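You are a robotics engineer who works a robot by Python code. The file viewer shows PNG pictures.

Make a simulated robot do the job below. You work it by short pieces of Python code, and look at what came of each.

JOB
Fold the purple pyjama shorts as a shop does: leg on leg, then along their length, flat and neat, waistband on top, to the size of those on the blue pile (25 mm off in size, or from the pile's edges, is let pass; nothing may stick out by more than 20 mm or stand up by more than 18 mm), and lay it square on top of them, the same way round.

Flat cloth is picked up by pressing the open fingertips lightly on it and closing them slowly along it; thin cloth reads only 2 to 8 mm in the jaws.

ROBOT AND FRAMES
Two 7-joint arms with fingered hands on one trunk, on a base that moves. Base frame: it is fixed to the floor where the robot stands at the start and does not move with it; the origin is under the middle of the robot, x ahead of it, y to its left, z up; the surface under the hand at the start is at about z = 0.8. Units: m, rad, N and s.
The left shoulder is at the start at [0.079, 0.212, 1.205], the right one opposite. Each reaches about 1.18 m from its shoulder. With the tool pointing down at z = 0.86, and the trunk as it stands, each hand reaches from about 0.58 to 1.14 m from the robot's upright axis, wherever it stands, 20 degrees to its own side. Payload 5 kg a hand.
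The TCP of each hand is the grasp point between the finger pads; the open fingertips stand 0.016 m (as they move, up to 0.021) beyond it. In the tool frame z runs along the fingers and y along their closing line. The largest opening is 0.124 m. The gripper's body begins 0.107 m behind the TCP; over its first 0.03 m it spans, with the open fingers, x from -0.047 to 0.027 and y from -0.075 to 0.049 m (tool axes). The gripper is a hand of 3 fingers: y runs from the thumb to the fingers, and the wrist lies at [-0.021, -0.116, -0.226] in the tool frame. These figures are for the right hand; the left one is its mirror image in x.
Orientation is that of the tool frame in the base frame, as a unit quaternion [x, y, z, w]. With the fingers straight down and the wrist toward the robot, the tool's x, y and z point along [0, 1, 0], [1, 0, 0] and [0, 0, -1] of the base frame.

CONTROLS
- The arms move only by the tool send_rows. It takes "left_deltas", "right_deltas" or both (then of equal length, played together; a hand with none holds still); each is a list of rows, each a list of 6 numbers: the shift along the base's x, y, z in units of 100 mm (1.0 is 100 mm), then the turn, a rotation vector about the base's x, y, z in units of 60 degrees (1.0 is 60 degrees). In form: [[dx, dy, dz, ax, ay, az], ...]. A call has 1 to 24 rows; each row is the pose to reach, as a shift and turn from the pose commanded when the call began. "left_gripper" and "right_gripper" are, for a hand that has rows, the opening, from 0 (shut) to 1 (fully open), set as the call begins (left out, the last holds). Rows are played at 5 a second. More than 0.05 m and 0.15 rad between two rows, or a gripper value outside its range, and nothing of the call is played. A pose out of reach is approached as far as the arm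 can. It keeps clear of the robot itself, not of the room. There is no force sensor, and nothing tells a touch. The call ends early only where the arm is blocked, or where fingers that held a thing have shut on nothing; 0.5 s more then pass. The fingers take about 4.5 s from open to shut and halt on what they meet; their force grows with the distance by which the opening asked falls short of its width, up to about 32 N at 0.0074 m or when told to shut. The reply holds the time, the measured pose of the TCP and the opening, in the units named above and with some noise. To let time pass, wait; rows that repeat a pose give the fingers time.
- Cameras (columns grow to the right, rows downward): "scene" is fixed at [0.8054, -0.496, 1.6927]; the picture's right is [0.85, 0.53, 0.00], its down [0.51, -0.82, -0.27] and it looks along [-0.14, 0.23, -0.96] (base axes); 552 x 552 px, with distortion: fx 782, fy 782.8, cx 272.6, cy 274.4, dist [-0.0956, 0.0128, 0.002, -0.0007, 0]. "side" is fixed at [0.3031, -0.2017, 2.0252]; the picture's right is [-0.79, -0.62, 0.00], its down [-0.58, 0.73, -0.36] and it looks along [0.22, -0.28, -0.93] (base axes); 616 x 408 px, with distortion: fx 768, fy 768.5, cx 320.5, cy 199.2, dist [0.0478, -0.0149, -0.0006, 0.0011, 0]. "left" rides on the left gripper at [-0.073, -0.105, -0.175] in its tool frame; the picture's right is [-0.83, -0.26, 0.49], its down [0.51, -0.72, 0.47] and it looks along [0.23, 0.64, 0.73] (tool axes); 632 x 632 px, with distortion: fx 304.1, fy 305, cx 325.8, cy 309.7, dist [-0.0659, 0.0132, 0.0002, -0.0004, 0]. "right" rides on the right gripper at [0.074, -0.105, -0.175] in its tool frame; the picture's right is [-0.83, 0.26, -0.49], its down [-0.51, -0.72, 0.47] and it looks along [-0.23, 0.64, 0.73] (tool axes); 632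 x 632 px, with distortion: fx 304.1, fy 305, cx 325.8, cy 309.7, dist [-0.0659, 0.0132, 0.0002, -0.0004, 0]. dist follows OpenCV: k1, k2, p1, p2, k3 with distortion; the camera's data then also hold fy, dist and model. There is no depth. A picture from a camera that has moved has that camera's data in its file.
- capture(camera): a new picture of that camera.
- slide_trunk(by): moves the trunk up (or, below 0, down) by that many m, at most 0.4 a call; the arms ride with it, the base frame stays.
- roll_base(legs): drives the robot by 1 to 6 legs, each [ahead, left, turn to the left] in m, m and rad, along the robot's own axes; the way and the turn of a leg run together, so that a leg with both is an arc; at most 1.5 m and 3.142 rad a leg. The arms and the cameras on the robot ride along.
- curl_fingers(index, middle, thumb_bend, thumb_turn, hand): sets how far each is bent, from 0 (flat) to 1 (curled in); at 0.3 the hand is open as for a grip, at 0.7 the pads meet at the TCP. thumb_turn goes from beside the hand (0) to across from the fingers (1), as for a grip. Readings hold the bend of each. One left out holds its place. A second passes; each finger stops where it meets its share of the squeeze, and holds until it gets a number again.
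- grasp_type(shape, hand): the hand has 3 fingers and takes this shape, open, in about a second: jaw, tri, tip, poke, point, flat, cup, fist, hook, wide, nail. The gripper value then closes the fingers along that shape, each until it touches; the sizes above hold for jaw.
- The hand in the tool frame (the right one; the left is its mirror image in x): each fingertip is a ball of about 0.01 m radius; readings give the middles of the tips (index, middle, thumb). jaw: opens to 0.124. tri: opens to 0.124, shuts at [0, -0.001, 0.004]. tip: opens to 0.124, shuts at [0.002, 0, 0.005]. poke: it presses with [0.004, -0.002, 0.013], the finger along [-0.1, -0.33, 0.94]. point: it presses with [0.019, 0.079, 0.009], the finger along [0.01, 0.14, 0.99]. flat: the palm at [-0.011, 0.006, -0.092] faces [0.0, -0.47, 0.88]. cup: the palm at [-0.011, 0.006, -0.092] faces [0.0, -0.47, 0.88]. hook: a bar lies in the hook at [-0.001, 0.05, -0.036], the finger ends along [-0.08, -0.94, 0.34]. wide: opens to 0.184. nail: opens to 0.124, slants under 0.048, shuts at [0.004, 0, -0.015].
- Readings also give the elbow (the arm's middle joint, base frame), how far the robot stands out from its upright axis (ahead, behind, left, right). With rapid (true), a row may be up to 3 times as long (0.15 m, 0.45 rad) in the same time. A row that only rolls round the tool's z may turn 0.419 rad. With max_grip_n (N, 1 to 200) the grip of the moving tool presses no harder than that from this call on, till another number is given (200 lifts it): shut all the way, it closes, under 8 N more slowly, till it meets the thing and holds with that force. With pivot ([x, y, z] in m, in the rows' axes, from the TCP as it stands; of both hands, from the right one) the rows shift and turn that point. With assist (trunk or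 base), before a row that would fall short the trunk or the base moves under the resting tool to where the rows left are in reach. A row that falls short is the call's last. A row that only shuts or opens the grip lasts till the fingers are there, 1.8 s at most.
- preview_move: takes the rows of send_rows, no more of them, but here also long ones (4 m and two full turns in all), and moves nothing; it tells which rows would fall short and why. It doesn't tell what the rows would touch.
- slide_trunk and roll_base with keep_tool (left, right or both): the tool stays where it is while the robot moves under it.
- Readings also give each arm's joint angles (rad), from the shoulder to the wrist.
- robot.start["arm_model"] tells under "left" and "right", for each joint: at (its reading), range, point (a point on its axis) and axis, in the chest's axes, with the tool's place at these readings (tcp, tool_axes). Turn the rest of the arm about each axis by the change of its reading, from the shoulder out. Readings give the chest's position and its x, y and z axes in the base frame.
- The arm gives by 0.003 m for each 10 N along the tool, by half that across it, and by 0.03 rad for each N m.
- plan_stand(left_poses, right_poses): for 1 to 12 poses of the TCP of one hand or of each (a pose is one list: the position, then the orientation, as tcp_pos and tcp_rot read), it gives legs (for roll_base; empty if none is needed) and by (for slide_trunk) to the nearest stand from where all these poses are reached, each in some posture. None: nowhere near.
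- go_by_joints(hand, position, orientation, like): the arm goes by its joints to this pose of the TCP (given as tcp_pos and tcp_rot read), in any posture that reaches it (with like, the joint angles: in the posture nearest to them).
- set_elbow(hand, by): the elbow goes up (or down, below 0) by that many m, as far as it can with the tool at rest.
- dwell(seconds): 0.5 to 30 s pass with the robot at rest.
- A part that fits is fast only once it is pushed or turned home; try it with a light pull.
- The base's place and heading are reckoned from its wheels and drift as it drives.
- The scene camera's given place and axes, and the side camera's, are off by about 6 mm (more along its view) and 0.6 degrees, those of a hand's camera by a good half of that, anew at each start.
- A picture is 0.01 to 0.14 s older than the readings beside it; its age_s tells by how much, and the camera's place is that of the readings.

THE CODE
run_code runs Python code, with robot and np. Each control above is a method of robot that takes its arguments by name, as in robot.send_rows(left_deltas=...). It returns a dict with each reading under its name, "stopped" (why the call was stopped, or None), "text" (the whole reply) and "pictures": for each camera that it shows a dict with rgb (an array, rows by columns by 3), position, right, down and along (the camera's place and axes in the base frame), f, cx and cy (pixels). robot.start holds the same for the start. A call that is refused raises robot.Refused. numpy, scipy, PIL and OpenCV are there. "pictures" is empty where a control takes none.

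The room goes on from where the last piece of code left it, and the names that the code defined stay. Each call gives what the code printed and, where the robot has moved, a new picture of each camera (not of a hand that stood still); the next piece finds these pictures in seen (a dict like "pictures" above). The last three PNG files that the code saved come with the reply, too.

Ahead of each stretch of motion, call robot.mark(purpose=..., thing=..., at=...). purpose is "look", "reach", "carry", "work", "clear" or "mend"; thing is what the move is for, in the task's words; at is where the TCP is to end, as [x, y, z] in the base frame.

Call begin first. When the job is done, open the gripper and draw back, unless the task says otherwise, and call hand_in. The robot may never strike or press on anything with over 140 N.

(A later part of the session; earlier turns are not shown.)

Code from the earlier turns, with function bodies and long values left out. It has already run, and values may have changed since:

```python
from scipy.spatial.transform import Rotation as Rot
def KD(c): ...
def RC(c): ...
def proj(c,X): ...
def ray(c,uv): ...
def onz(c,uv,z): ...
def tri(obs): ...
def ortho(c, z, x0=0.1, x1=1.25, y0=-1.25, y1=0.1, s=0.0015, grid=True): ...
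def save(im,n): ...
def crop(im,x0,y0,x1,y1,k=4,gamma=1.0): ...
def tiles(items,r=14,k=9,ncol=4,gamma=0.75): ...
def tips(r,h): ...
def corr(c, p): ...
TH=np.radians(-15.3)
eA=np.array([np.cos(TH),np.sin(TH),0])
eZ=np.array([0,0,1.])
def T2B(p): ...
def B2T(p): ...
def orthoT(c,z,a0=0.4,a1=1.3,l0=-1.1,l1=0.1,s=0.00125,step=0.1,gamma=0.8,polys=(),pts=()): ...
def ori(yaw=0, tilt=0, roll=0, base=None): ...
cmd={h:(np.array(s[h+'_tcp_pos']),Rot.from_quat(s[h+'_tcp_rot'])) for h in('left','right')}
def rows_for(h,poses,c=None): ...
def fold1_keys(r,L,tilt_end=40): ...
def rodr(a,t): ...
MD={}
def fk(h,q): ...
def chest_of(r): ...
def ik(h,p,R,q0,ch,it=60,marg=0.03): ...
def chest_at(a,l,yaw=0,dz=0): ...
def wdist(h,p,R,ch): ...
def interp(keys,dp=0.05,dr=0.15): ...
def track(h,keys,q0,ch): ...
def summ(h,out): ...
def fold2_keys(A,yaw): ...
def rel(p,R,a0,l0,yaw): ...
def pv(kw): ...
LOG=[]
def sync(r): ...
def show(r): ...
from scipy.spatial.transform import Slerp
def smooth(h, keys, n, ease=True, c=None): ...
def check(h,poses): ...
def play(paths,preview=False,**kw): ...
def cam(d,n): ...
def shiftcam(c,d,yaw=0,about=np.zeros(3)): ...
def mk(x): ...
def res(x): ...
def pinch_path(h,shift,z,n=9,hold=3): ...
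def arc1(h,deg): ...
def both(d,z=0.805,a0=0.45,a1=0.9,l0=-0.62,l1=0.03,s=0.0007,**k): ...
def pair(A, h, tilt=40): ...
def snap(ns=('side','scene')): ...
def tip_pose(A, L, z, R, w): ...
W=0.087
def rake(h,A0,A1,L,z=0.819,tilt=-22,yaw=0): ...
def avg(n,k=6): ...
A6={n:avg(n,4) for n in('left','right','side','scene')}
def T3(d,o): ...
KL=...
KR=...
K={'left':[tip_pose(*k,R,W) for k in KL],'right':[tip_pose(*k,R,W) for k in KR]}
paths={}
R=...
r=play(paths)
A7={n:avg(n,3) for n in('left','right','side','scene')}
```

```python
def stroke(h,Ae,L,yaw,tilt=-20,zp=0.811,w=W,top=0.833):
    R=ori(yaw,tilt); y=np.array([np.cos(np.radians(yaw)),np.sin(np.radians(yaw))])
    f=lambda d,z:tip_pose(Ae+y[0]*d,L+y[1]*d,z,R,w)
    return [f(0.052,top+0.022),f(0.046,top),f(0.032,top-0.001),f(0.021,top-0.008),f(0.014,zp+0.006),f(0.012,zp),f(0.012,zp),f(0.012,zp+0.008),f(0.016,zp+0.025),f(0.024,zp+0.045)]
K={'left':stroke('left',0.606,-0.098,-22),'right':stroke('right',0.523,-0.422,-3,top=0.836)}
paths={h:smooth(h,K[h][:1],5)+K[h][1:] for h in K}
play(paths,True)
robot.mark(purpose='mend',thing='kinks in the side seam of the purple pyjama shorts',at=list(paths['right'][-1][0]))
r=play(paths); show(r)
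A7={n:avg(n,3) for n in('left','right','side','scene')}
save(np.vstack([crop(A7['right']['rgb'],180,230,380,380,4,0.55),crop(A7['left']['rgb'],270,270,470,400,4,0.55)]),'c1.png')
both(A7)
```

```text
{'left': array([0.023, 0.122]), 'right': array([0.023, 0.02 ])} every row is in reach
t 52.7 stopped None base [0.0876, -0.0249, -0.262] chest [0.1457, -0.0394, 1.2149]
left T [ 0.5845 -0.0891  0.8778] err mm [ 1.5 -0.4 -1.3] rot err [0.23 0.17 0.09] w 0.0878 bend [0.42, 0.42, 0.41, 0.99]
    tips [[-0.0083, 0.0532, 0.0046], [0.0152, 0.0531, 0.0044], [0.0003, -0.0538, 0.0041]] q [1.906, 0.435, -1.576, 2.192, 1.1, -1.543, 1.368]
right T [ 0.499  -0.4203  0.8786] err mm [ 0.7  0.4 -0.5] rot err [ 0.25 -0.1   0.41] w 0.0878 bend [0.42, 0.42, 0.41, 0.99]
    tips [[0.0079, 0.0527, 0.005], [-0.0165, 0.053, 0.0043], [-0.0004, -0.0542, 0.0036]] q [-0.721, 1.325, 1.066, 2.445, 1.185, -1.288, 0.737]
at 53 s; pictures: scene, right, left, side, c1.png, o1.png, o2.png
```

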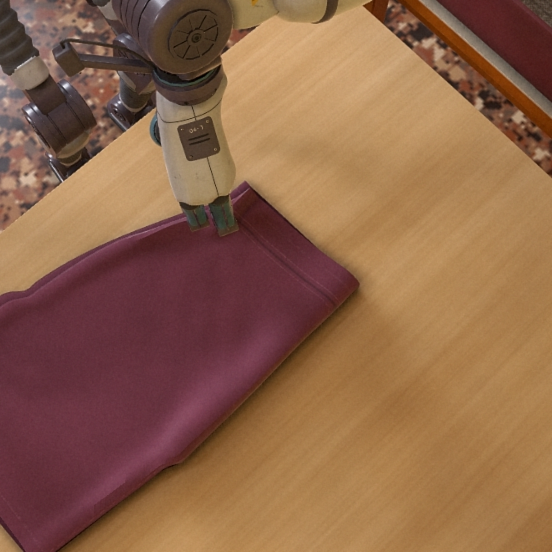

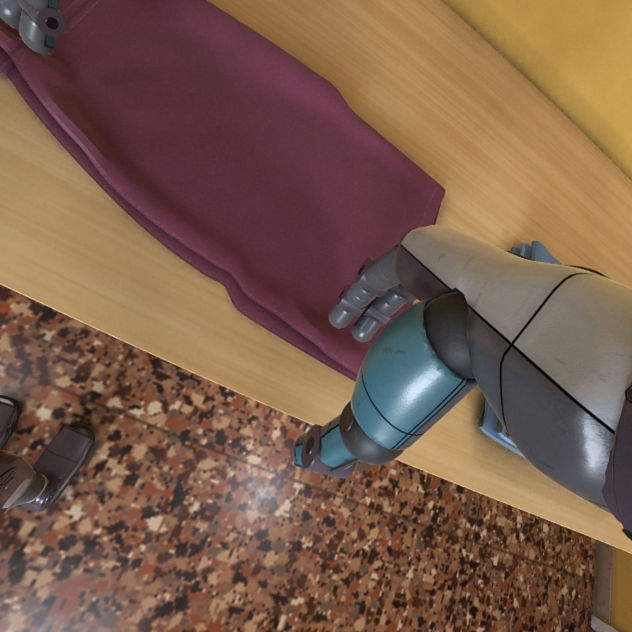

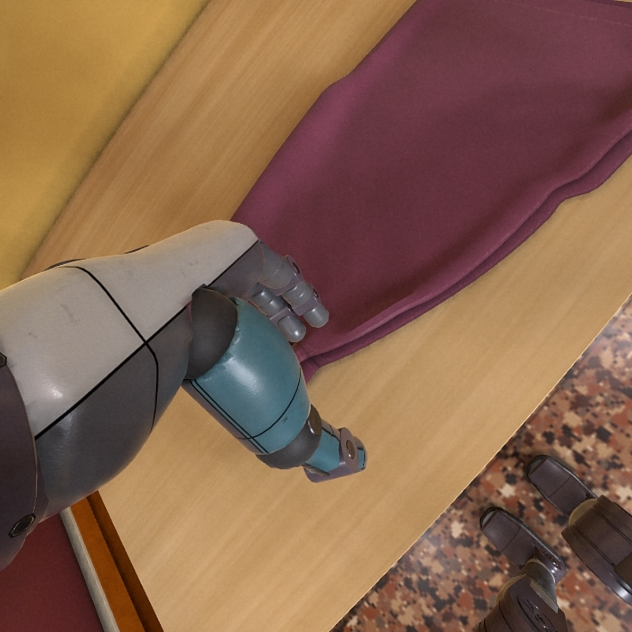

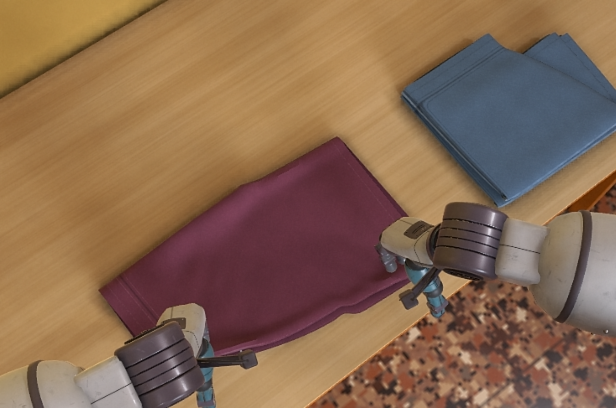

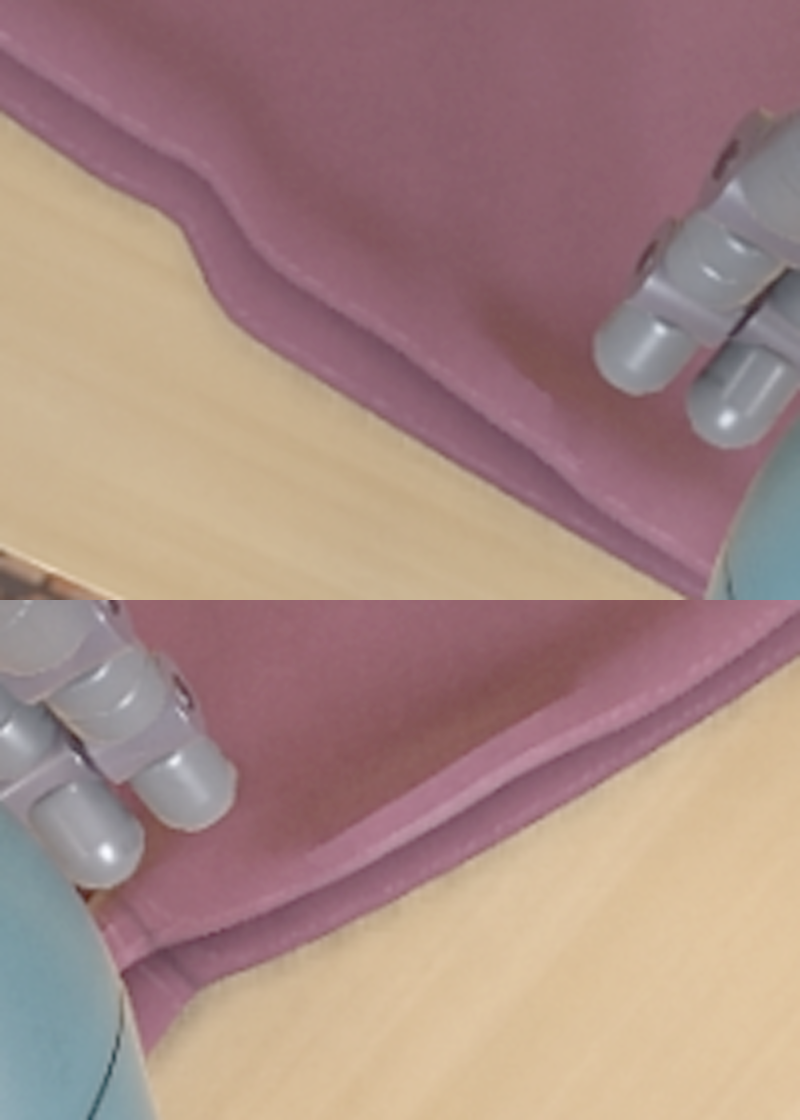

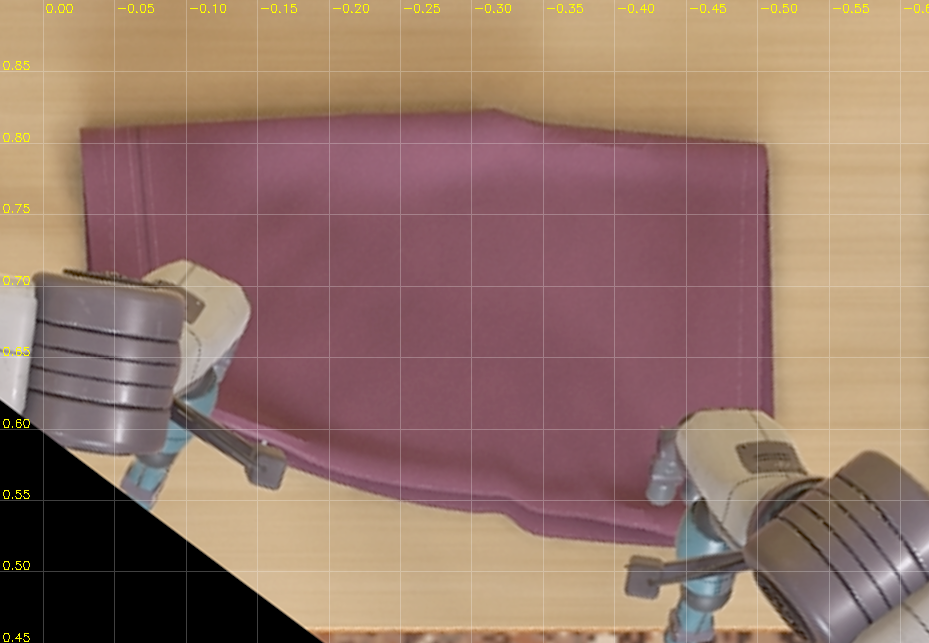

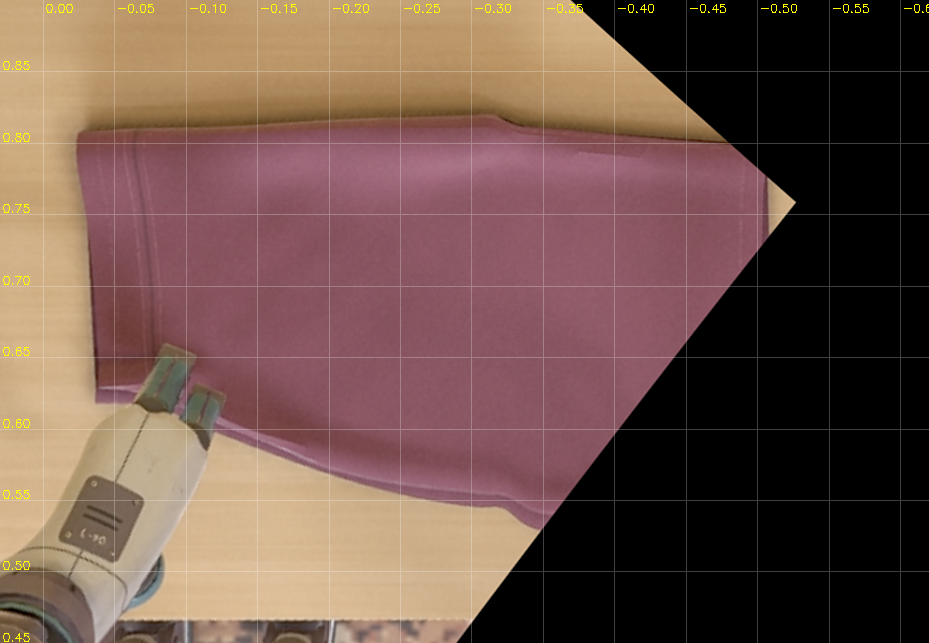

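```python
def lean(deg): # about table A; positive: fingers lean toward +L
    return Rot.from_rotvec(eA*np.radians(deg))
def f2(A,yaw,tend=25):
    out=[((A,-0.05,0.88),0),((A,-0.05,0.815),0)]
    for a in (45,90,135,175): out.append(((A,-0.3085+0.243*np.cos(np.radians(a)),0.82+0.2*np.sin(np.radians(a))),tend*max(0,a-60)/115))
    return [(T2B(p),lean(t)*ori(yaw)) for p,t in out]
print(B2T((lean(25)*ori(-90)).apply([0,0,1])))
def pk(A,yaw): return [(T2B((A,-0.335,0.89)),ori(yaw,10)),(T2B((A,-0.335,0.82)),ori(yaw,10)),(T2B((A,-0.5,1.12)),ori(yaw,10))]
def pl(ps): return [list(p)+list(R.as_quat()) for p,R in ps]
def stand(lp,rp):
    r=robot.plan_stand(left_poses=pl(lp),right_poses=pl(rp)); return r['text']
print(stand(f2(0.785,-108),f2(0.645,-72)))
print(stand(f2(0.785,-108)+pk(0.775,-98),f2(0.645,-72)+pk(0.58,-82)))
print(stand(pk(0.775,-98),pk(0.58,-82)))
print(stand(f2(0.645,-90),f2(0.785,90)))
print(stand(f2(0.785,-90),f2(0.645,90)))
```

```text
[ 2.16168137e-17  4.22618262e-01 -9.06307787e-01]
legs: [[0.15, -0.075, 0.0], [0.0, 0.0, -0.262]]
by: -0.2
legs: None
by: None
legs: [[0.075, -0.075, 0.0], [0.0, 0.0, -0.262]]
by: 0.0
legs: [[0.075, -0.15, 0.0]]
by: 0.0
legs: [[0.15, -0.15, 0.0]]
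by: -0.2
at 53 s; pictures: scene, side
```

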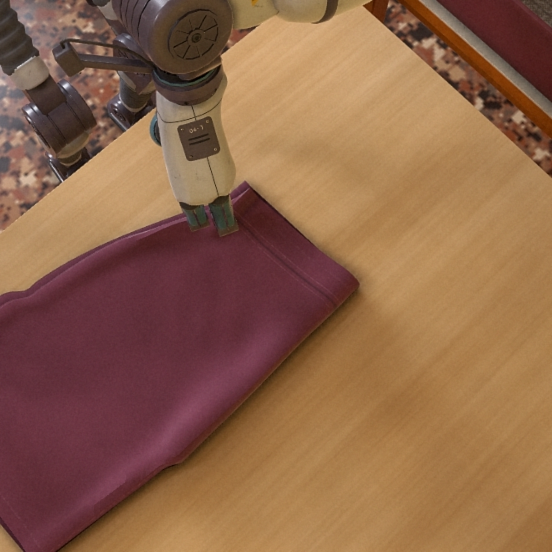

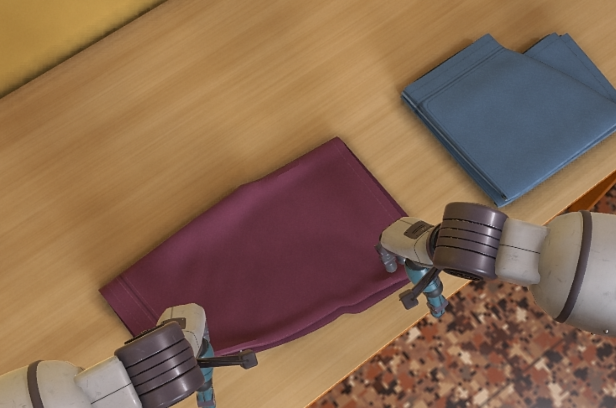

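```python
def base_now():
    b=LOG[-1]['robot x, y, heading']; return np.array([b[0],b[1],0]),b[2]
def rel(p,R,a0,l0,yaw):
    b,hd=base_now(); Rz=Rot.from_euler('z',hd-(TH+np.radians(yaw)))
    return b+Rz.apply(np.array(p)-T2B([a0,l0,0])),Rz*R
def emu(K,S,up=0.06):
    k={h+'_deltas':rows_for(h,[(cmd[h][0]+eZ*up,cmd[h][1])]+[rel(p,R,*S) for p,R in K[h]]) for h in K}
    try: t=pv(k)
    except robot.Refused as e: t='REF '+str(e)
    import re
    return re.sub(r'; (another|no clear|the last|with assist|it does)[^)]*','',t.replace('(1 is at the shoulder)','')).replace('\n',' | ')[:260]
print('parallel')
for S in [(0.15,0.2,-45),(0.2,0.2,-55),(0.2,0.3,-55),(0.2,0.3,-65),(0.22,0.4,-65),(0.15,0.3,-50),(0.22,0.35,-50)]:
    print(S,'F2',emu({'left':f2(0.785,-108),'right':f2(0.645,-72)},S))
    print(S,'PK',emu({'left':pk(0.775,-98),'right':pk(0.58,-82)},S))
print('anti')
for S in [(0.09,-0.2,0),(0.09,-0.3,0),(0.15,-0.25,0)]:
    print(S,'Lnear',emu({'left':f2(0.645,-90),'right':f2(0.785,90)},S))
```

```text
parallel
(0.15, 0.2, -45) F2 left hand would fall short: row 7 (row 7: the arm is stretched; short by 0.088 m and 0.087 rad) | right hand would fall short: row 2, 3, 4, 5 (row 2: joint 4 at its end ; short by 0.571 m and 0.524 rad)
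(0.15, 0.2, -45) PK every row is in reach
(0.2, 0.2, -55) F2 right hand would fall short: row 2, 3, 4, 5, 6, 7 (row 2: joint 4 at its end ; short by 0.612 m and 0.401 rad)
(0.2, 0.2, -55) PK right hand would fall short: row 2, 3, 4 (row 2: joint 4 at its end ; short by 0.422 m and 0.559 rad)
(0.2, 0.3, -55) F2 left hand would fall short: row 7 (row 7: the arm is stretched; short by 0.122 m and 0.14 rad) | right hand would fall short: row 2, 3, 4, 5, 6, 7 (row 2: joint 4 at its end ; short by 0.559 m and 0.384 rad)
(0.2, 0.3, -55) PK every row is in reach
(0.2, 0.3, -65) F2 left hand would fall short: row 7 (row 7: the arm is stretched; short by 0.069 m and 0.07 rad) | right hand would fall short: row 2, 3, 4, 5, 6, 7 (row 2: joint 4 at its end ; short by 0.649 m and 0.332 rad)
(0.2, 0.3, -65) PK every row is in reach
(0.22, 0.4, -65) F2 left hand would fall short: row 6, 7 (row 6: the arm is stretched; short by 0.028 m and 0.017 rad) | right hand would fall short: row 2, 3, 4, 5, 6, 7 (row 2: joint 4 at its end ; short by 0.595 m and 0.332 rad)
(0.22, 0.4, -65) PK every row is in reach
(0.15, 0.3, -50) F2 left hand would fall short: row 6, 7 (row 6: the arm is stretched; short by 0.029 m and 0.035 rad) | right hand would fall short: row 2, 3, 4, 5, 6, 7 (row 2: joint 4 at its end ; short by 0.557 m and 0.436 rad)
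(0.15, 0.3, -50) PK every row is in reach
(0.22, 0.35, -50) F2 left hand would fall short: row 6, 7 (row 6: the arm is stretched; short by 0.04 m and 0.035 rad) | right hand would fall short: row 2, 3, 4, 5, 7 (row 2: joint 4 at its end ; short by 0.472 m and 0.419 rad)
(0.22, 0.35, -50) PK every row is in reach
anti
(0.09, -0.2, 0) Lnear every row is in reach
(0.09, -0.3, 0) Lnear every row is in reach
(0.15, -0.25, 0) Lnear every row is in reach
at 53 s; pictures: scene, side
```

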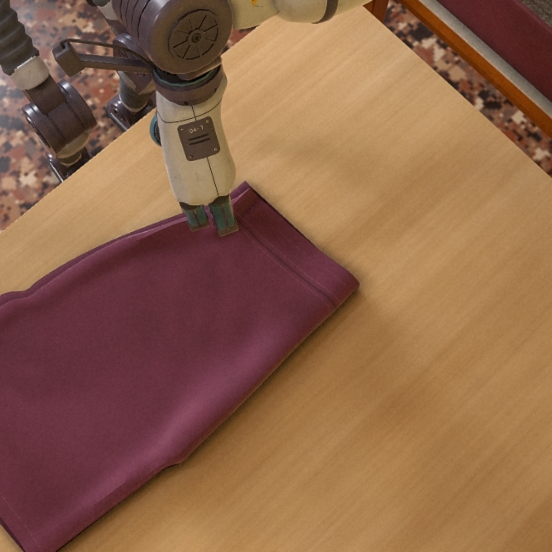

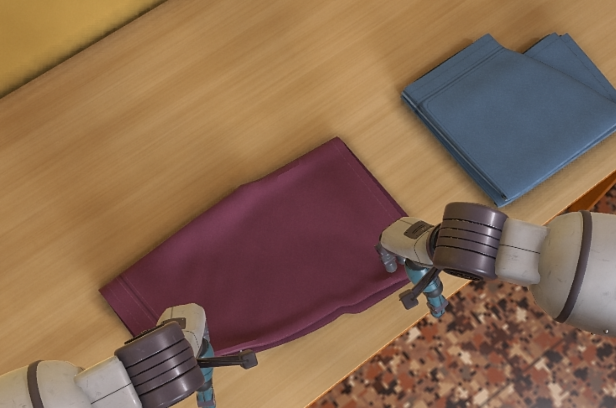

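```python
K={'left':stroke('left',0.582,-0.158,-17,top=0.831),'right':stroke('right',0.527,-0.372,-3,tilt=-22,top=0.830)}
paths={h:smooth(h,K[h][:1],4)+K[h][1:-1] for h in K}
ends={'left':(T2B([0.60,-0.02,0.93]),ori(-40,-5)),'right':(T2B([0.62,-0.42,0.93]),ori(25,-8))}
for h in K: paths[h]+=smooth(h,[(paths[h][-1][0]+T2B([0.02,0,0.025]),paths[h][-1][1]),ends[h]],8,c={h:paths[h][-1]})
play(paths,True)
```

```text
{'left': array([0.032, 0.101]), 'right': array([0.027, 0.112])} every row is in reach
at 53 s; pictures: scene, side
```

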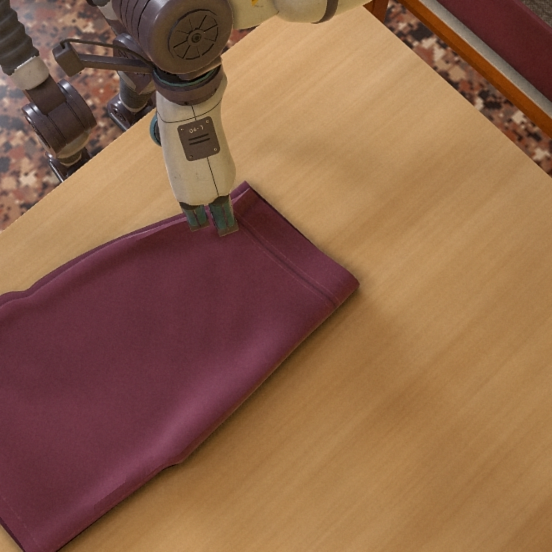

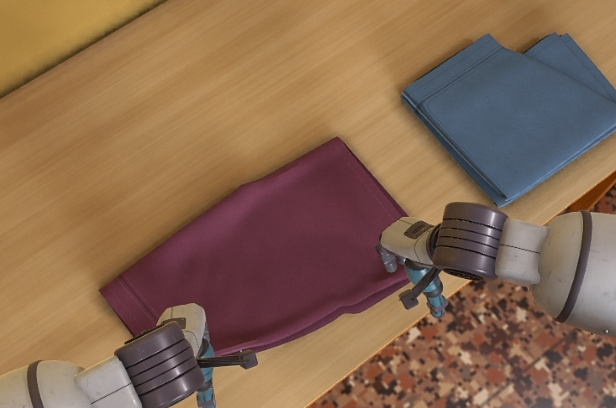

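```python
paths={h:smooth(h,K[h][:1],4)+K[h][1:-1] for h in K}
ends={'left':(T2B([0.62,0.11,0.92]),ori(-55,-3)),'right':(T2B([0.68,-0.27,0.93]),ori(40,-5))}
for h in K: paths[h]+=smooth(h,[(paths[h][-1][0]+T2B([0.02,0.005,0.03]),paths[h][-1][1]),ends[h]],11,c={h:paths[h][-1]})
play(paths,True)
robot.mark(purpose='mend',thing='raised side seam of the purple pyjama shorts',at=list(K['right'][5][0]))
r=play(paths); show(r)
both(snap())
```

```text
{'left': array([0.045, 0.095]), 'right': array([0.027, 0.105])} every row is in reach
t 58.0 stopped None base [0.0876, -0.0249, -0.262] chest [0.1452, -0.0396, 1.2155]
left T [0.6219 0.1091 0.9188] err mm [ 1.9 -0.9 -1.2] rot err [ 0.04 -0.04 -0.12] w 0.0882 bend [0.42, 0.42, 0.41, 0.99]
    tips [[-0.009, 0.053, 0.0047], [0.0156, 0.0541, 0.0036], [0.0003, -0.0538, 0.0041]] q [1.915, 1.082, -1.527, 2.365, 1.225, -0.991, 0.38]
right T [ 0.6802 -0.27    0.9292] err mm [ 0.2  0.  -0.8] rot err [ 0.33 -0.04  0.29] w 0.0878 bend [0.42, 0.42, 0.41, 0.99]
    tips [[0.0093, 0.0528, 0.0054], [-0.0165, 0.053, 0.0043], [-0.0004, -0.0542, 0.0036]] q [-0.719, 1.826, 1.094, 2.222, 1.412, -0.848, 0.251]
at 58 s; pictures: scene, right, left, side, o1.png, o2.png
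```

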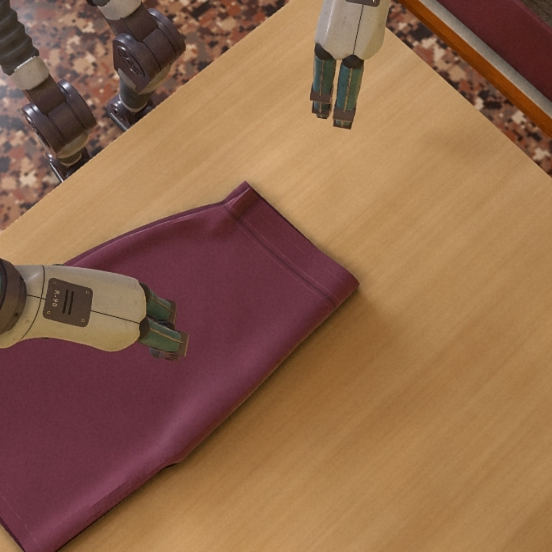

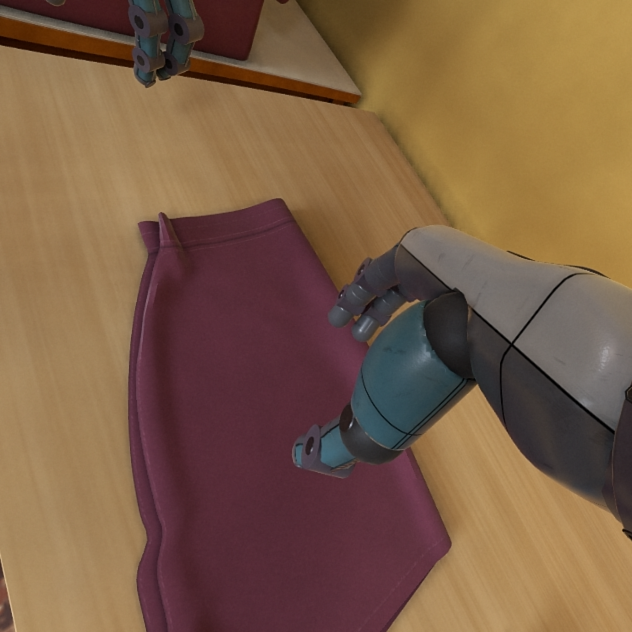

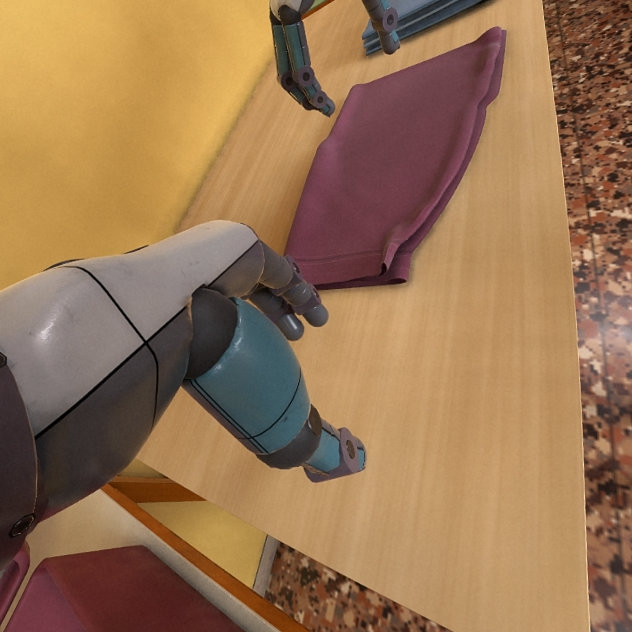

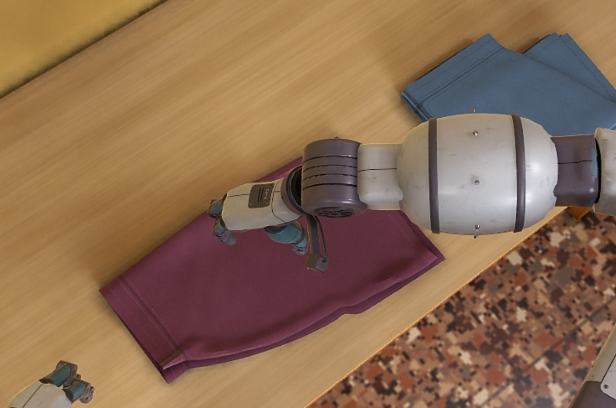

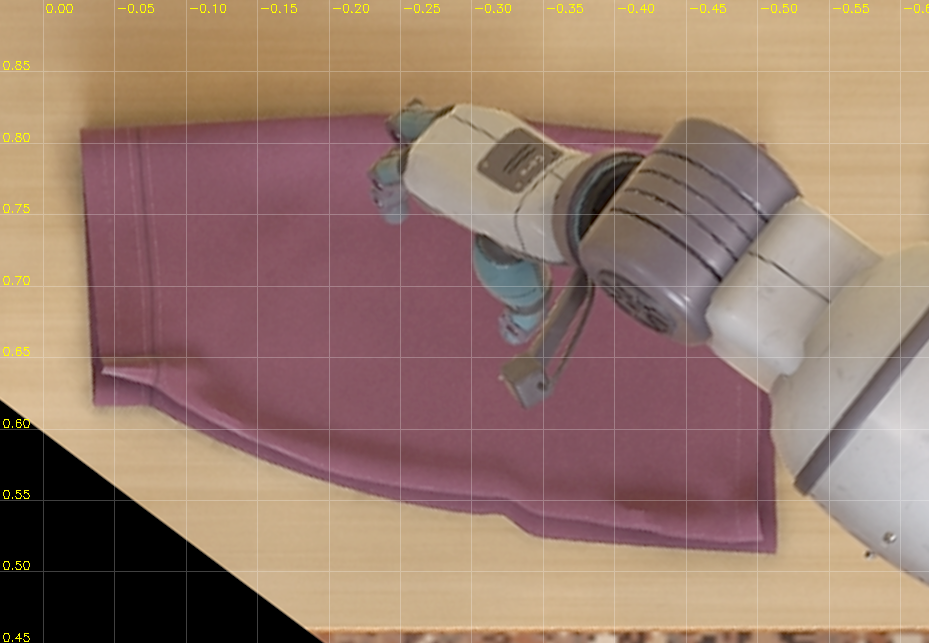

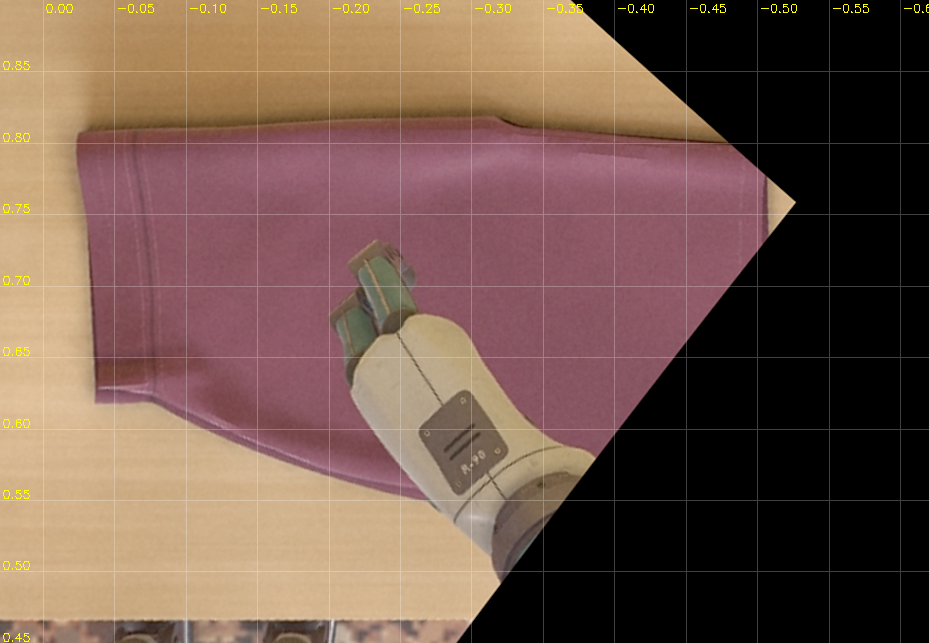

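```python
A8={n:avg(n,4) for n in('left','right','side','scene')}
save(np.vstack([crop(A8['left']['rgb'],280,200,460,305,6,0.55),crop(A8['right']['rgb'],120,185,300,290,6,0.55)]),'c1.png')
print('upper corner',T3(A8,[('left',(384,264.5)),('right',(161.5,212.5)),('side',(163,365)),('scene',(251,188))]))
print('lower corner',T3(A8,[('left',(405.5,281)),('right',(138.5,222.5)),('side',(167.5,382.5)),('scene',(246,181))]))
print('far corner',T3(A8,[('right',(281,198)),('side',(99,290)),('scene',(359,284))]))
```

```text
upper corner (array([ 0.6379, -0.0431,  0.8276]), [[np.float64(-1.6), np.float64(-1.7)], [np.float64(0.2), np.float64(2.5)], [np.float64(-1.2), np.float64(1.8)], [np.float64(0.2), np.float64(-0.2)]])
lower corner (array([ 0.618 , -0.0342,  0.803 ]), [[np.float64(-1.1), np.float64(-0.9)], [np.float64(0.8), np.float64(2.4)], [np.float64(-0.8), np.float64(0.8)], [np.float64(0.1), np.float64(-1.4)]])
far corner (array([ 0.8048, -0.0253,  0.8164]), [[np.float64(3.3), np.float64(3.3)], [np.float64(-1.4), np.float64(0.7)], [np.float64(-0.5), np.float64(-4.0)]])
at 58 s; pictures: c1.png
```

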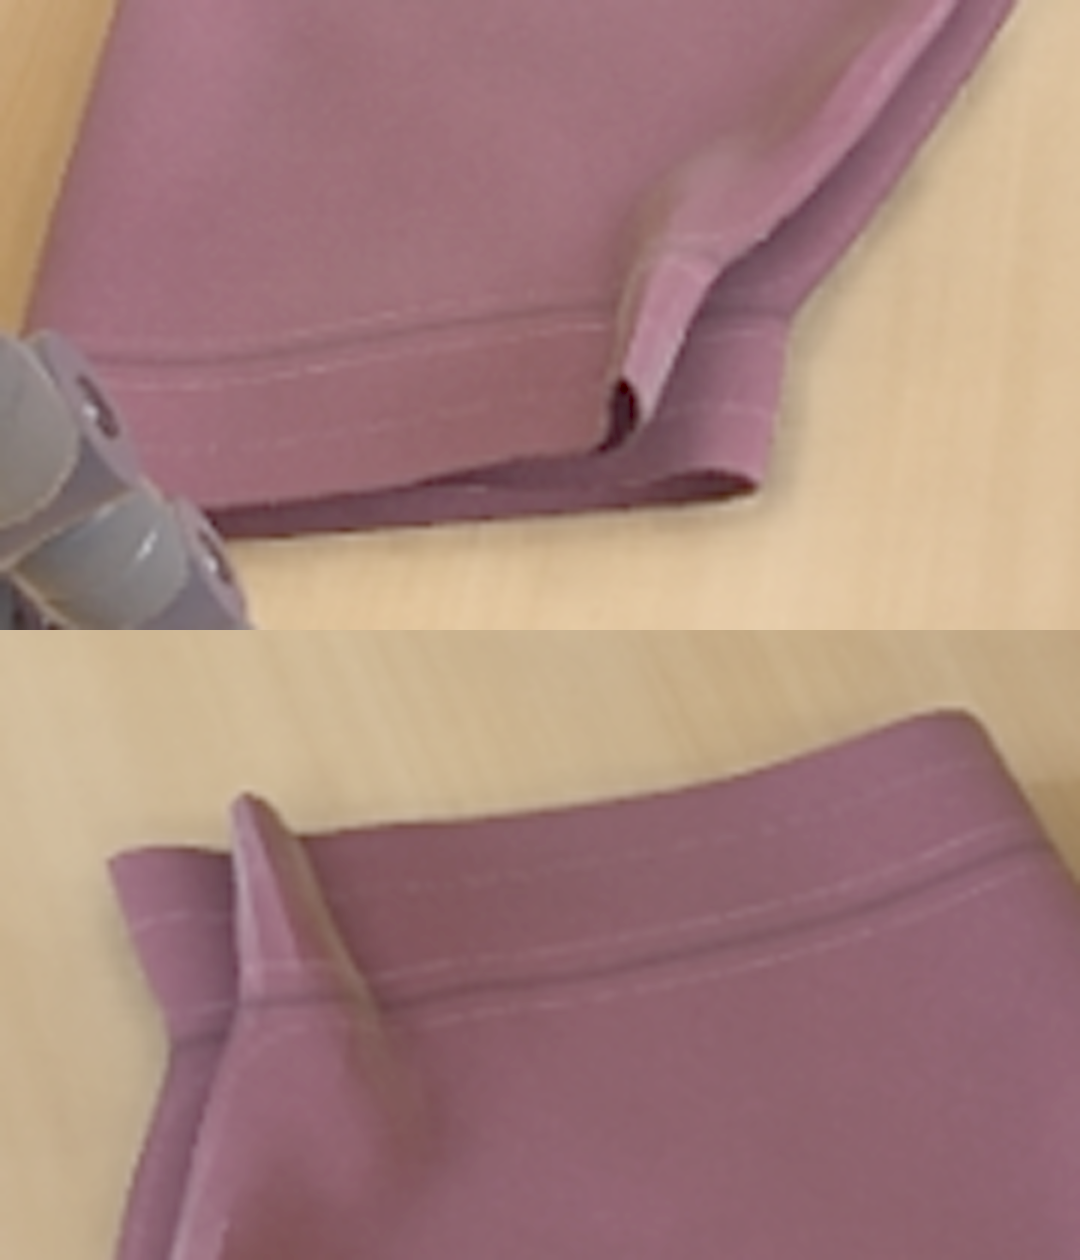

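```python
def f2b(A,yaw):
    pts=[(-0.05,0.88),(-0.05,0.812),(-0.14,0.91),(-0.28,1.04),(-0.40,1.0),(-0.55,0.825),(-0.60,0.825),(-0.58,0.9)]
    return [(T2B((A,L,z)),lean(t)*ori(yaw)) for (L,z),t in zip(pts,[5,5,0,0,0,0,-18,-18])]
def pk2(A,yaw): return [(T2B((A,-0.335,0.89)),ori(yaw)),(T2B((A,-0.335,0.815)),ori(yaw)),(T2B((A,-0.5,1.14)),ori(yaw))]
for S in [(0.09,-0.22,0),(0.09,-0.28,0),(0.13,-0.26,0),(0.10,-0.33,8)]:
    print(S,'F2',emu({'left':f2b(0.66,-90),'right':f2b(0.785,90)},S,0))
    print(S,'PK',emu({'left':pk2(0.775,-90),'right':pk2(0.58,90)},S,0))
def carry_keys(S0,S1):
    K={}
    for h,A,yaw,L in (('left',0.775,-90,-0.675),('right',0.58,90,-0.87)):
        ks=[rel(p,R,*S0) for p,R in pk2(A,yaw)[::2]]
        K[h]=ks+[rel(T2B((a,L,z)),ori(yaw+90),*S1) for a,z in ((0.80,1.13),(0.68,1.0),(0.54,0.87))]
    return K
for S1 in [(0.1,-0.77,0),(0.1,-0.95,15),(0.15,-1.05,30),(0.2,-1.2,45)]:
    K=carry_keys((0.10,-0.28,0),S1)
    print(S1,pv({h+'_deltas':rows_for(h,K[h]) for h in K})[:500])
```

```text
(0.09, -0.22, 0) F2 right hand would fall short: row 2, 3, 4 (row 2: joint 1, 2 at its end ; short by 0.087 m and 0.175 rad)
(0.09, -0.22, 0) PK every row is in reach
(0.09, -0.28, 0) F2 right hand would fall short: row 2, 3, 4, 5 (row 2: joint 1, 2 at its end ; short by 0.142 m and 0.244 rad)
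(0.09, -0.28, 0) PK every row is in reach
(0.13, -0.26, 0) F2 right hand would fall short: row 2, 3, 4, 5 (row 2: joint 1, 2 at its end ; short by 0.11 m and 0.192 rad)
(0.13, -0.26, 0) PK every row is in reach
(0.1, -0.33, 8) F2 right hand would fall short: row 2, 3, 4 (row 2: joint 1, 2 at its end ; short by 0.1 m and 0.157 rad)
(0.1, -0.33, 8) PK every row is in reach
(0.1, -0.77, 0) left hand would fall short: row 5 (row 5: joint 4 at its end (1 is at the shoulder); short by 0.125 m and 0.0 rad; the last pose is in reach with the trunk moved by 0.1 m; with assist the robot looks for a place from which the rows are in reach)
right hand would fall short: row 3, 4 (row 3: joint 2 at its end (1 is at the shoulder); short by 0.037 m and 0.227 rad; another posture of the arm reaches the last pose; with assist the robot looks for a place from which the rows are in reach)
(0.1, -0.95, 15) left hand would fall short: row 5 (row 5: joint 4 at its end (1 is at the shoulder); short by 0.042 m and 0.0 rad; the last pose is in reach with the trunk moved by 0.05 m; with assist the robot looks for a place from which the rows are in reach)
right hand would fall short: row 3, 4 (row 3: joint 2 at its end (1 is at the shoulder); short by 0.019 m and 0.105 rad; another posture of the arm reaches the last pose; with assist the robot looks for a place from which the rows are in reach)
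(0.15, -1.05, 30) every row is in reach
(0.2, -1.2, 45) every row is in reach
at 58 s; pictures: scene, side
```

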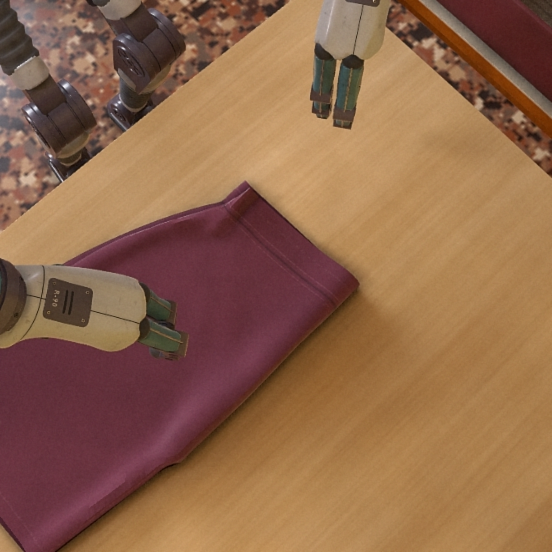

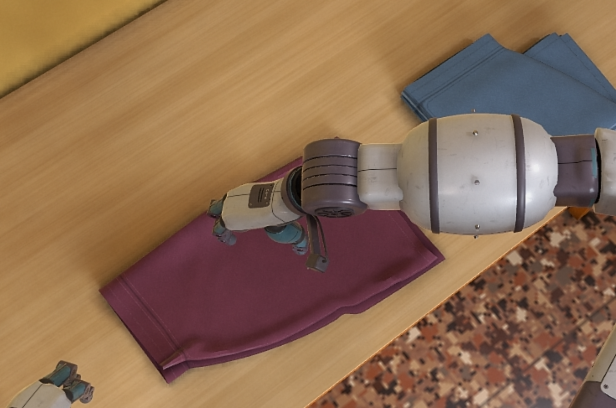

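```python
S2=(0.10,-0.25,0)
ch=chest_at(*S2)
rng=np.random.default_rng(0); sols=[]
tgt=(T2B((0.785,-0.05,0.89)),lean(5)*ori(90))
for i in range(60):
    q0=np.array([1.9,0.4,-1.3,1.5,0.8,-0.6,0])+rng.normal(0,[0.4,0.3,0.6,0.3,0.9,0.6,1.0])
    q0=np.clip(q0,MD['right']['rng'][:,0]+.1,MD['right']['rng'][:,1]-.1)
    q,e,pts=ik('right',*tgt,q0,ch)
    if e<1e-3: sols.append((B2T(pts[3]),q))
sols.sort(key=lambda s:s[0][2])
for el,q in sols[::3]: print(np.round(el,2),np.round(q,2))
```

```text
[ 0.49 -0.37  0.85] [ 1.18 -0.16 -0.43  1.6   0.8  -1.77 -0.74]
[ 0.53 -0.46  0.88] [ 1.29  0.03 -0.66  1.6   1.04 -1.58 -0.59]
[ 0.56 -0.49  0.91] [ 1.37  0.12 -0.79  1.6   1.15 -1.47 -0.53]
[ 0.57 -0.52  0.94] [ 1.45  0.19 -0.92  1.6   1.25 -1.35 -0.49]
[ 0.59 -0.55  0.97] [ 1.54  0.25 -1.03  1.6   1.33 -1.26 -0.46]
[ 0.59 -0.56  0.99] [ 1.57  0.26 -1.08  1.6   1.36 -1.22 -0.45]
[ 0.6  -0.56  1.  ] [ 1.6   0.28 -1.13  1.6   1.39 -1.18 -0.44]
[ 0.62 -0.58  1.05] [ 1.72  0.32 -1.29  1.6   1.5  -1.05 -0.43]
[ 0.62 -0.59  1.06] [ 1.76  0.33 -1.35  1.6   1.55 -1.   -0.42]
[ 0.63 -0.59  1.1 ] [ 1.85  0.35 -1.46  1.6   1.63 -0.91 -0.43]
[ 0.63 -0.59  1.13] [ 1.93  0.35 -1.57  1.6   1.71 -0.83 -0.44]
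[ 0.64 -0.59  1.16] [ 2.01  0.35 -1.67  1.6   1.79 -0.76 -0.46]
[ 0.64 -0.58  1.21] [ 2.13  0.33 -1.84  1.6   1.95 -0.64 -0.51]
[ 0.64 -0.58  1.24] [ 2.18  0.31 -1.9   1.6   2.03 -0.59 -0.55]
[ 0.64 -0.57  1.26] [ 2.24  0.29 -1.99  1.6   2.14 -0.53 -0.61]
[ 0.63 -0.51  1.35] [ 2.45  0.15 -2.3   1.6   2.83 -0.36 -1.11]
[ 0.61 -0.44  1.41] [ 2.59  0.   -2.52  1.6   0.47  0.38  1.42]
[ 0.61 -0.44  1.41] [ 2.59 -0.   -2.53  1.6   0.49  0.38  1.4 ]
[ 0.61 -0.44  1.41] [ 2.6  -0.01 -2.53  1.6   0.5   0.39  1.39]
[ 0.61 -0.44  1.41] [ 2.6  -0.01 -2.54  1.6   0.51  0.39  1.39]
at 58 s; pictures: none, as the robot has not moved
```

```python
robot.mark(purpose='reach',thing='waistband of the purple pyjama shorts',at=list(tgt[0]))
r=robot.roll_base(legs=[[0.01,-0.25,0.0]],keep_tool='left'); LOG.append(r); sync(r); show(r)
if not r['stopped']:
    r=robot.go_by_joints(hand='right',position=list(T2B((0.785,-0.075,0.92))),orientation=list((lean(0)*ori(90)).as_quat()),like=[1.93,0.35,-1.57,1.6,1.71,-0.83,-0.44])
    LOG.append(r); sync(r); show(r)
```

```text
t 63.6 stopped None base [0.0342, -0.266, -0.263] chest [0.09, -0.2832, 1.2156]
left T [0.6205 0.1097 0.9186] err mm [0. 0. 0.] rot err [0. 0. 0.] w 0.0882 bend [0.42, 0.42, 0.41, 0.99]
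    tips [[-0.009, 0.053, 0.0047], [0.0156, 0.0541, 0.0036], [0.0003, -0.0538, 0.0041]] q [1.813, 1.581, -1.435, 2.224, 1.714, -0.901, -0.408]
right T [ 0.6913 -0.5191  0.929 ] err mm [0. 0. 0.] rot err [0. 0. 0.] w 0.0878 bend [0.42, 0.42, 0.41, 0.99]
    tips [[0.0093, 0.0528, 0.0054], [-0.0165, 0.053, 0.0043], [-0.0004, -0.0542, 0.0036]] q [-0.719, 1.826, 1.094, 2.222, 1.412, -0.848, 0.251]
t 73.0 stopped None base [0.0342, -0.2661, -0.263] chest [0.0898, -0.2826, 1.216]
left T [0.6206 0.1099 0.9184] err mm [0. 0. 0.] rot err [0. 0. 0.] w 0.0882 bend [0.42, 0.42, 0.41, 0.99]
    tips [[-0.009, 0.053, 0.0047], [0.0156, 0.0541, 0.0036], [0.0003, -0.0538, 0.0041]] q [1.703, 1.581, -1.328, 2.224, 1.714, -0.899, -0.408]
right T [ 0.7848 -0.074   0.92  ] err mm [0. 0. 0.] rot err [0. 0. 0.] w 0.0878 bend [0.42, 0.42, 0.41, 0.99]
    tips [[0.0093, 0.0528, 0.0054], [-0.0165, 0.053, 0.0043], [-0.0004, -0.0542, 0.0036]] q [1.957, 0.372, -1.524, 1.627, 1.676, -0.967, -0.386]
at 73 s; pictures: scene, right, side
```

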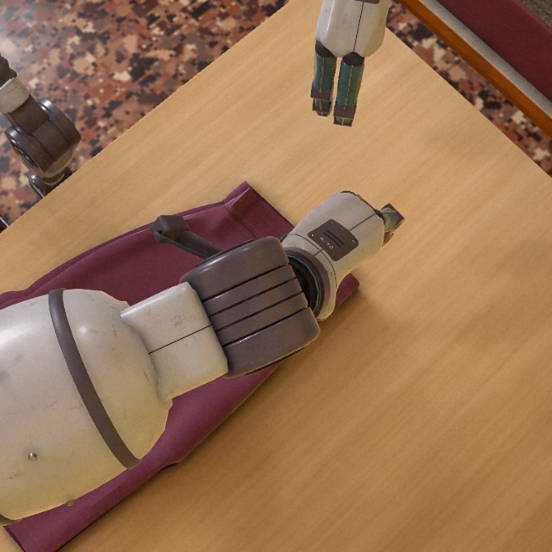

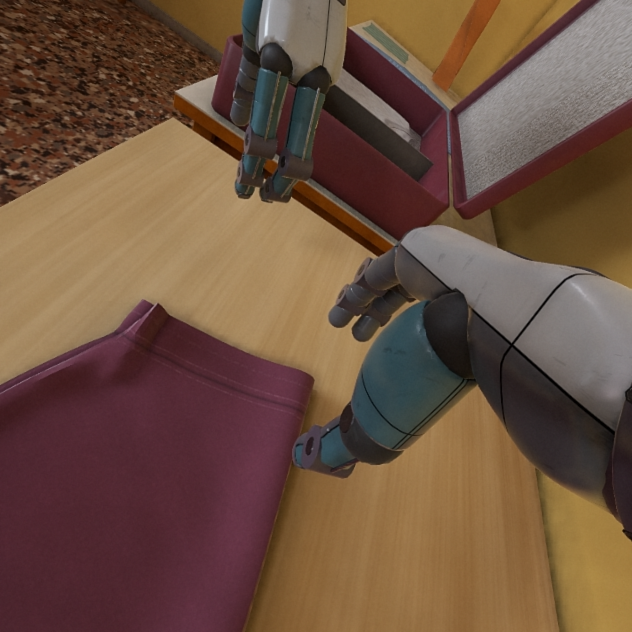

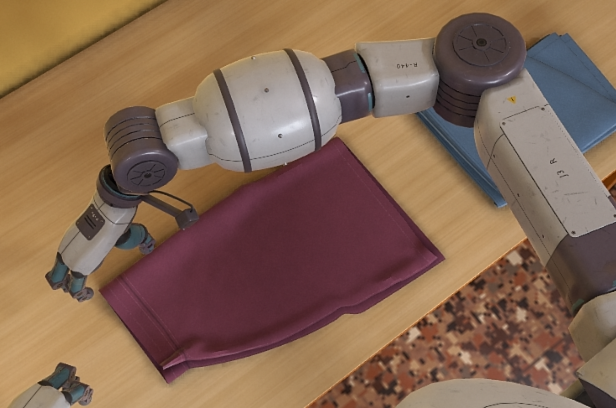

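```python
A9={n:avg(n,3) for n in('left','right','side','scene')}
save(np.hstack([orthoT(cam(A9,n),0.803,0.56,0.86,-0.14,0.02,0.0005,0.02,0.6) for n in('left','right','side')]),'o1.png')
save(np.hstack([orthoT(cam(A8,n),0.803,0.56,0.86,-0.14,0.02,0.0005,0.02,0.6) for n in('left','right','scene')]),'o2.png')
```

```text
at 73 s; pictures: o1.png, o2.png
```

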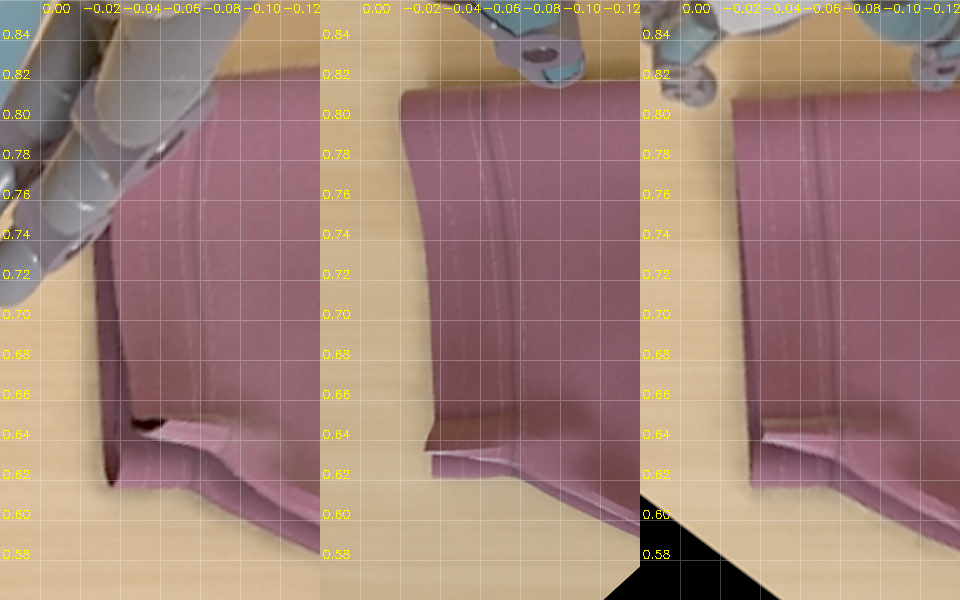

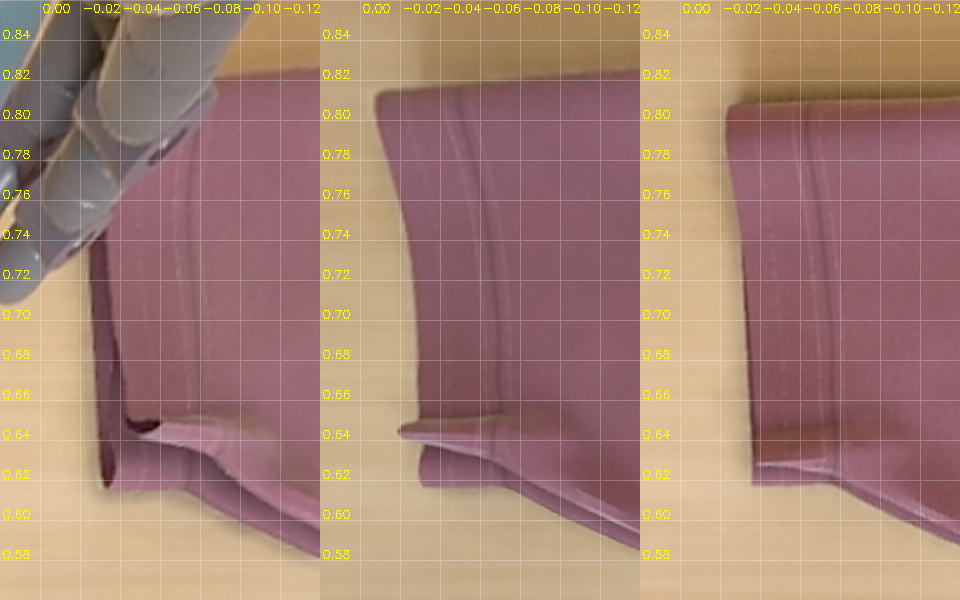

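```python
WP=0.036
def thumb_pose(A,L,z,R,w): return T2B([A,L,z])-R.apply([0,-(w/2+0.0112),0.004]),R
RL=ori(-90,7)
tp=[thumb_pose(A,-0.053,z,RL,WP) for A,z in [(0.644,0.856),(0.640,0.840),(0.634,0.829),(0.629,0.819),(0.627,0.812),(0.627,0.8105),(0.627,0.820),(0.634,0.836)]]
hovL=(T2B([0.672,-0.049,0.85]),ori(-90,5)); hovR=(T2B([0.782,-0.046,0.85]),ori(90,-3))
paths={'left':smooth('left',tp[:1],10)+tp[1:]}
paths['left']+=smooth('left',[hovL],3,c={'left':tp[-1]})
paths['right']=smooth('right',[hovR],len(paths['left']))
play(paths,True)
def arc2(h,p0,p1,R0_,R1_):
    # rounded triangle from p0 to p1 (table frame), as fractions of the half span
    U=[(-1,0),(-0.985,0.05),(-0.93,0.14),(-0.70,0.39),(-0.37,0.72),(-0.12,0.915),(0.08,0.94),(0.37,0.76),(0.70,0.43),(0.92,0.18),(1,0.0)]
    out=[]; r_=abs(p1[1]-p0[1])/2
    for u,v in U[1:]:
        f=(u+1)/2; p=np.array(p0)+(np.array(p1)-p0)*f; p[2]+=v*r_
        out.append((T2B(p),Slerp([0,1],Rot.concatenate([R0_,R1_]))(f)))
    return out
K={'left':[tp[0],tp[4],hovL,(T2B([0.672,-0.049,0.815]),ori(-90,5))]+arc2('left',[0.672,-0.066,0.816],[0.68,-0.55,0.83],ori(-90,5),ori(-90,0)),
   'right':[hovR,hovR,hovR,(T2B([0.782,-0.046,0.815]),ori(90,-3))]+arc2('right',[0.782,-0.063,0.816],[0.79,-0.55,0.83],ori(90,-3),ori(90,0))}
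print(pv({h+'_deltas':rows_for(h,K[h]) for h in K}))
```

```text
{'left': array([0.026, 0.082]), 'right': array([0.004, 0.003])} every row is in reach
every row is in reach
at 73 s; pictures: scene, side
```

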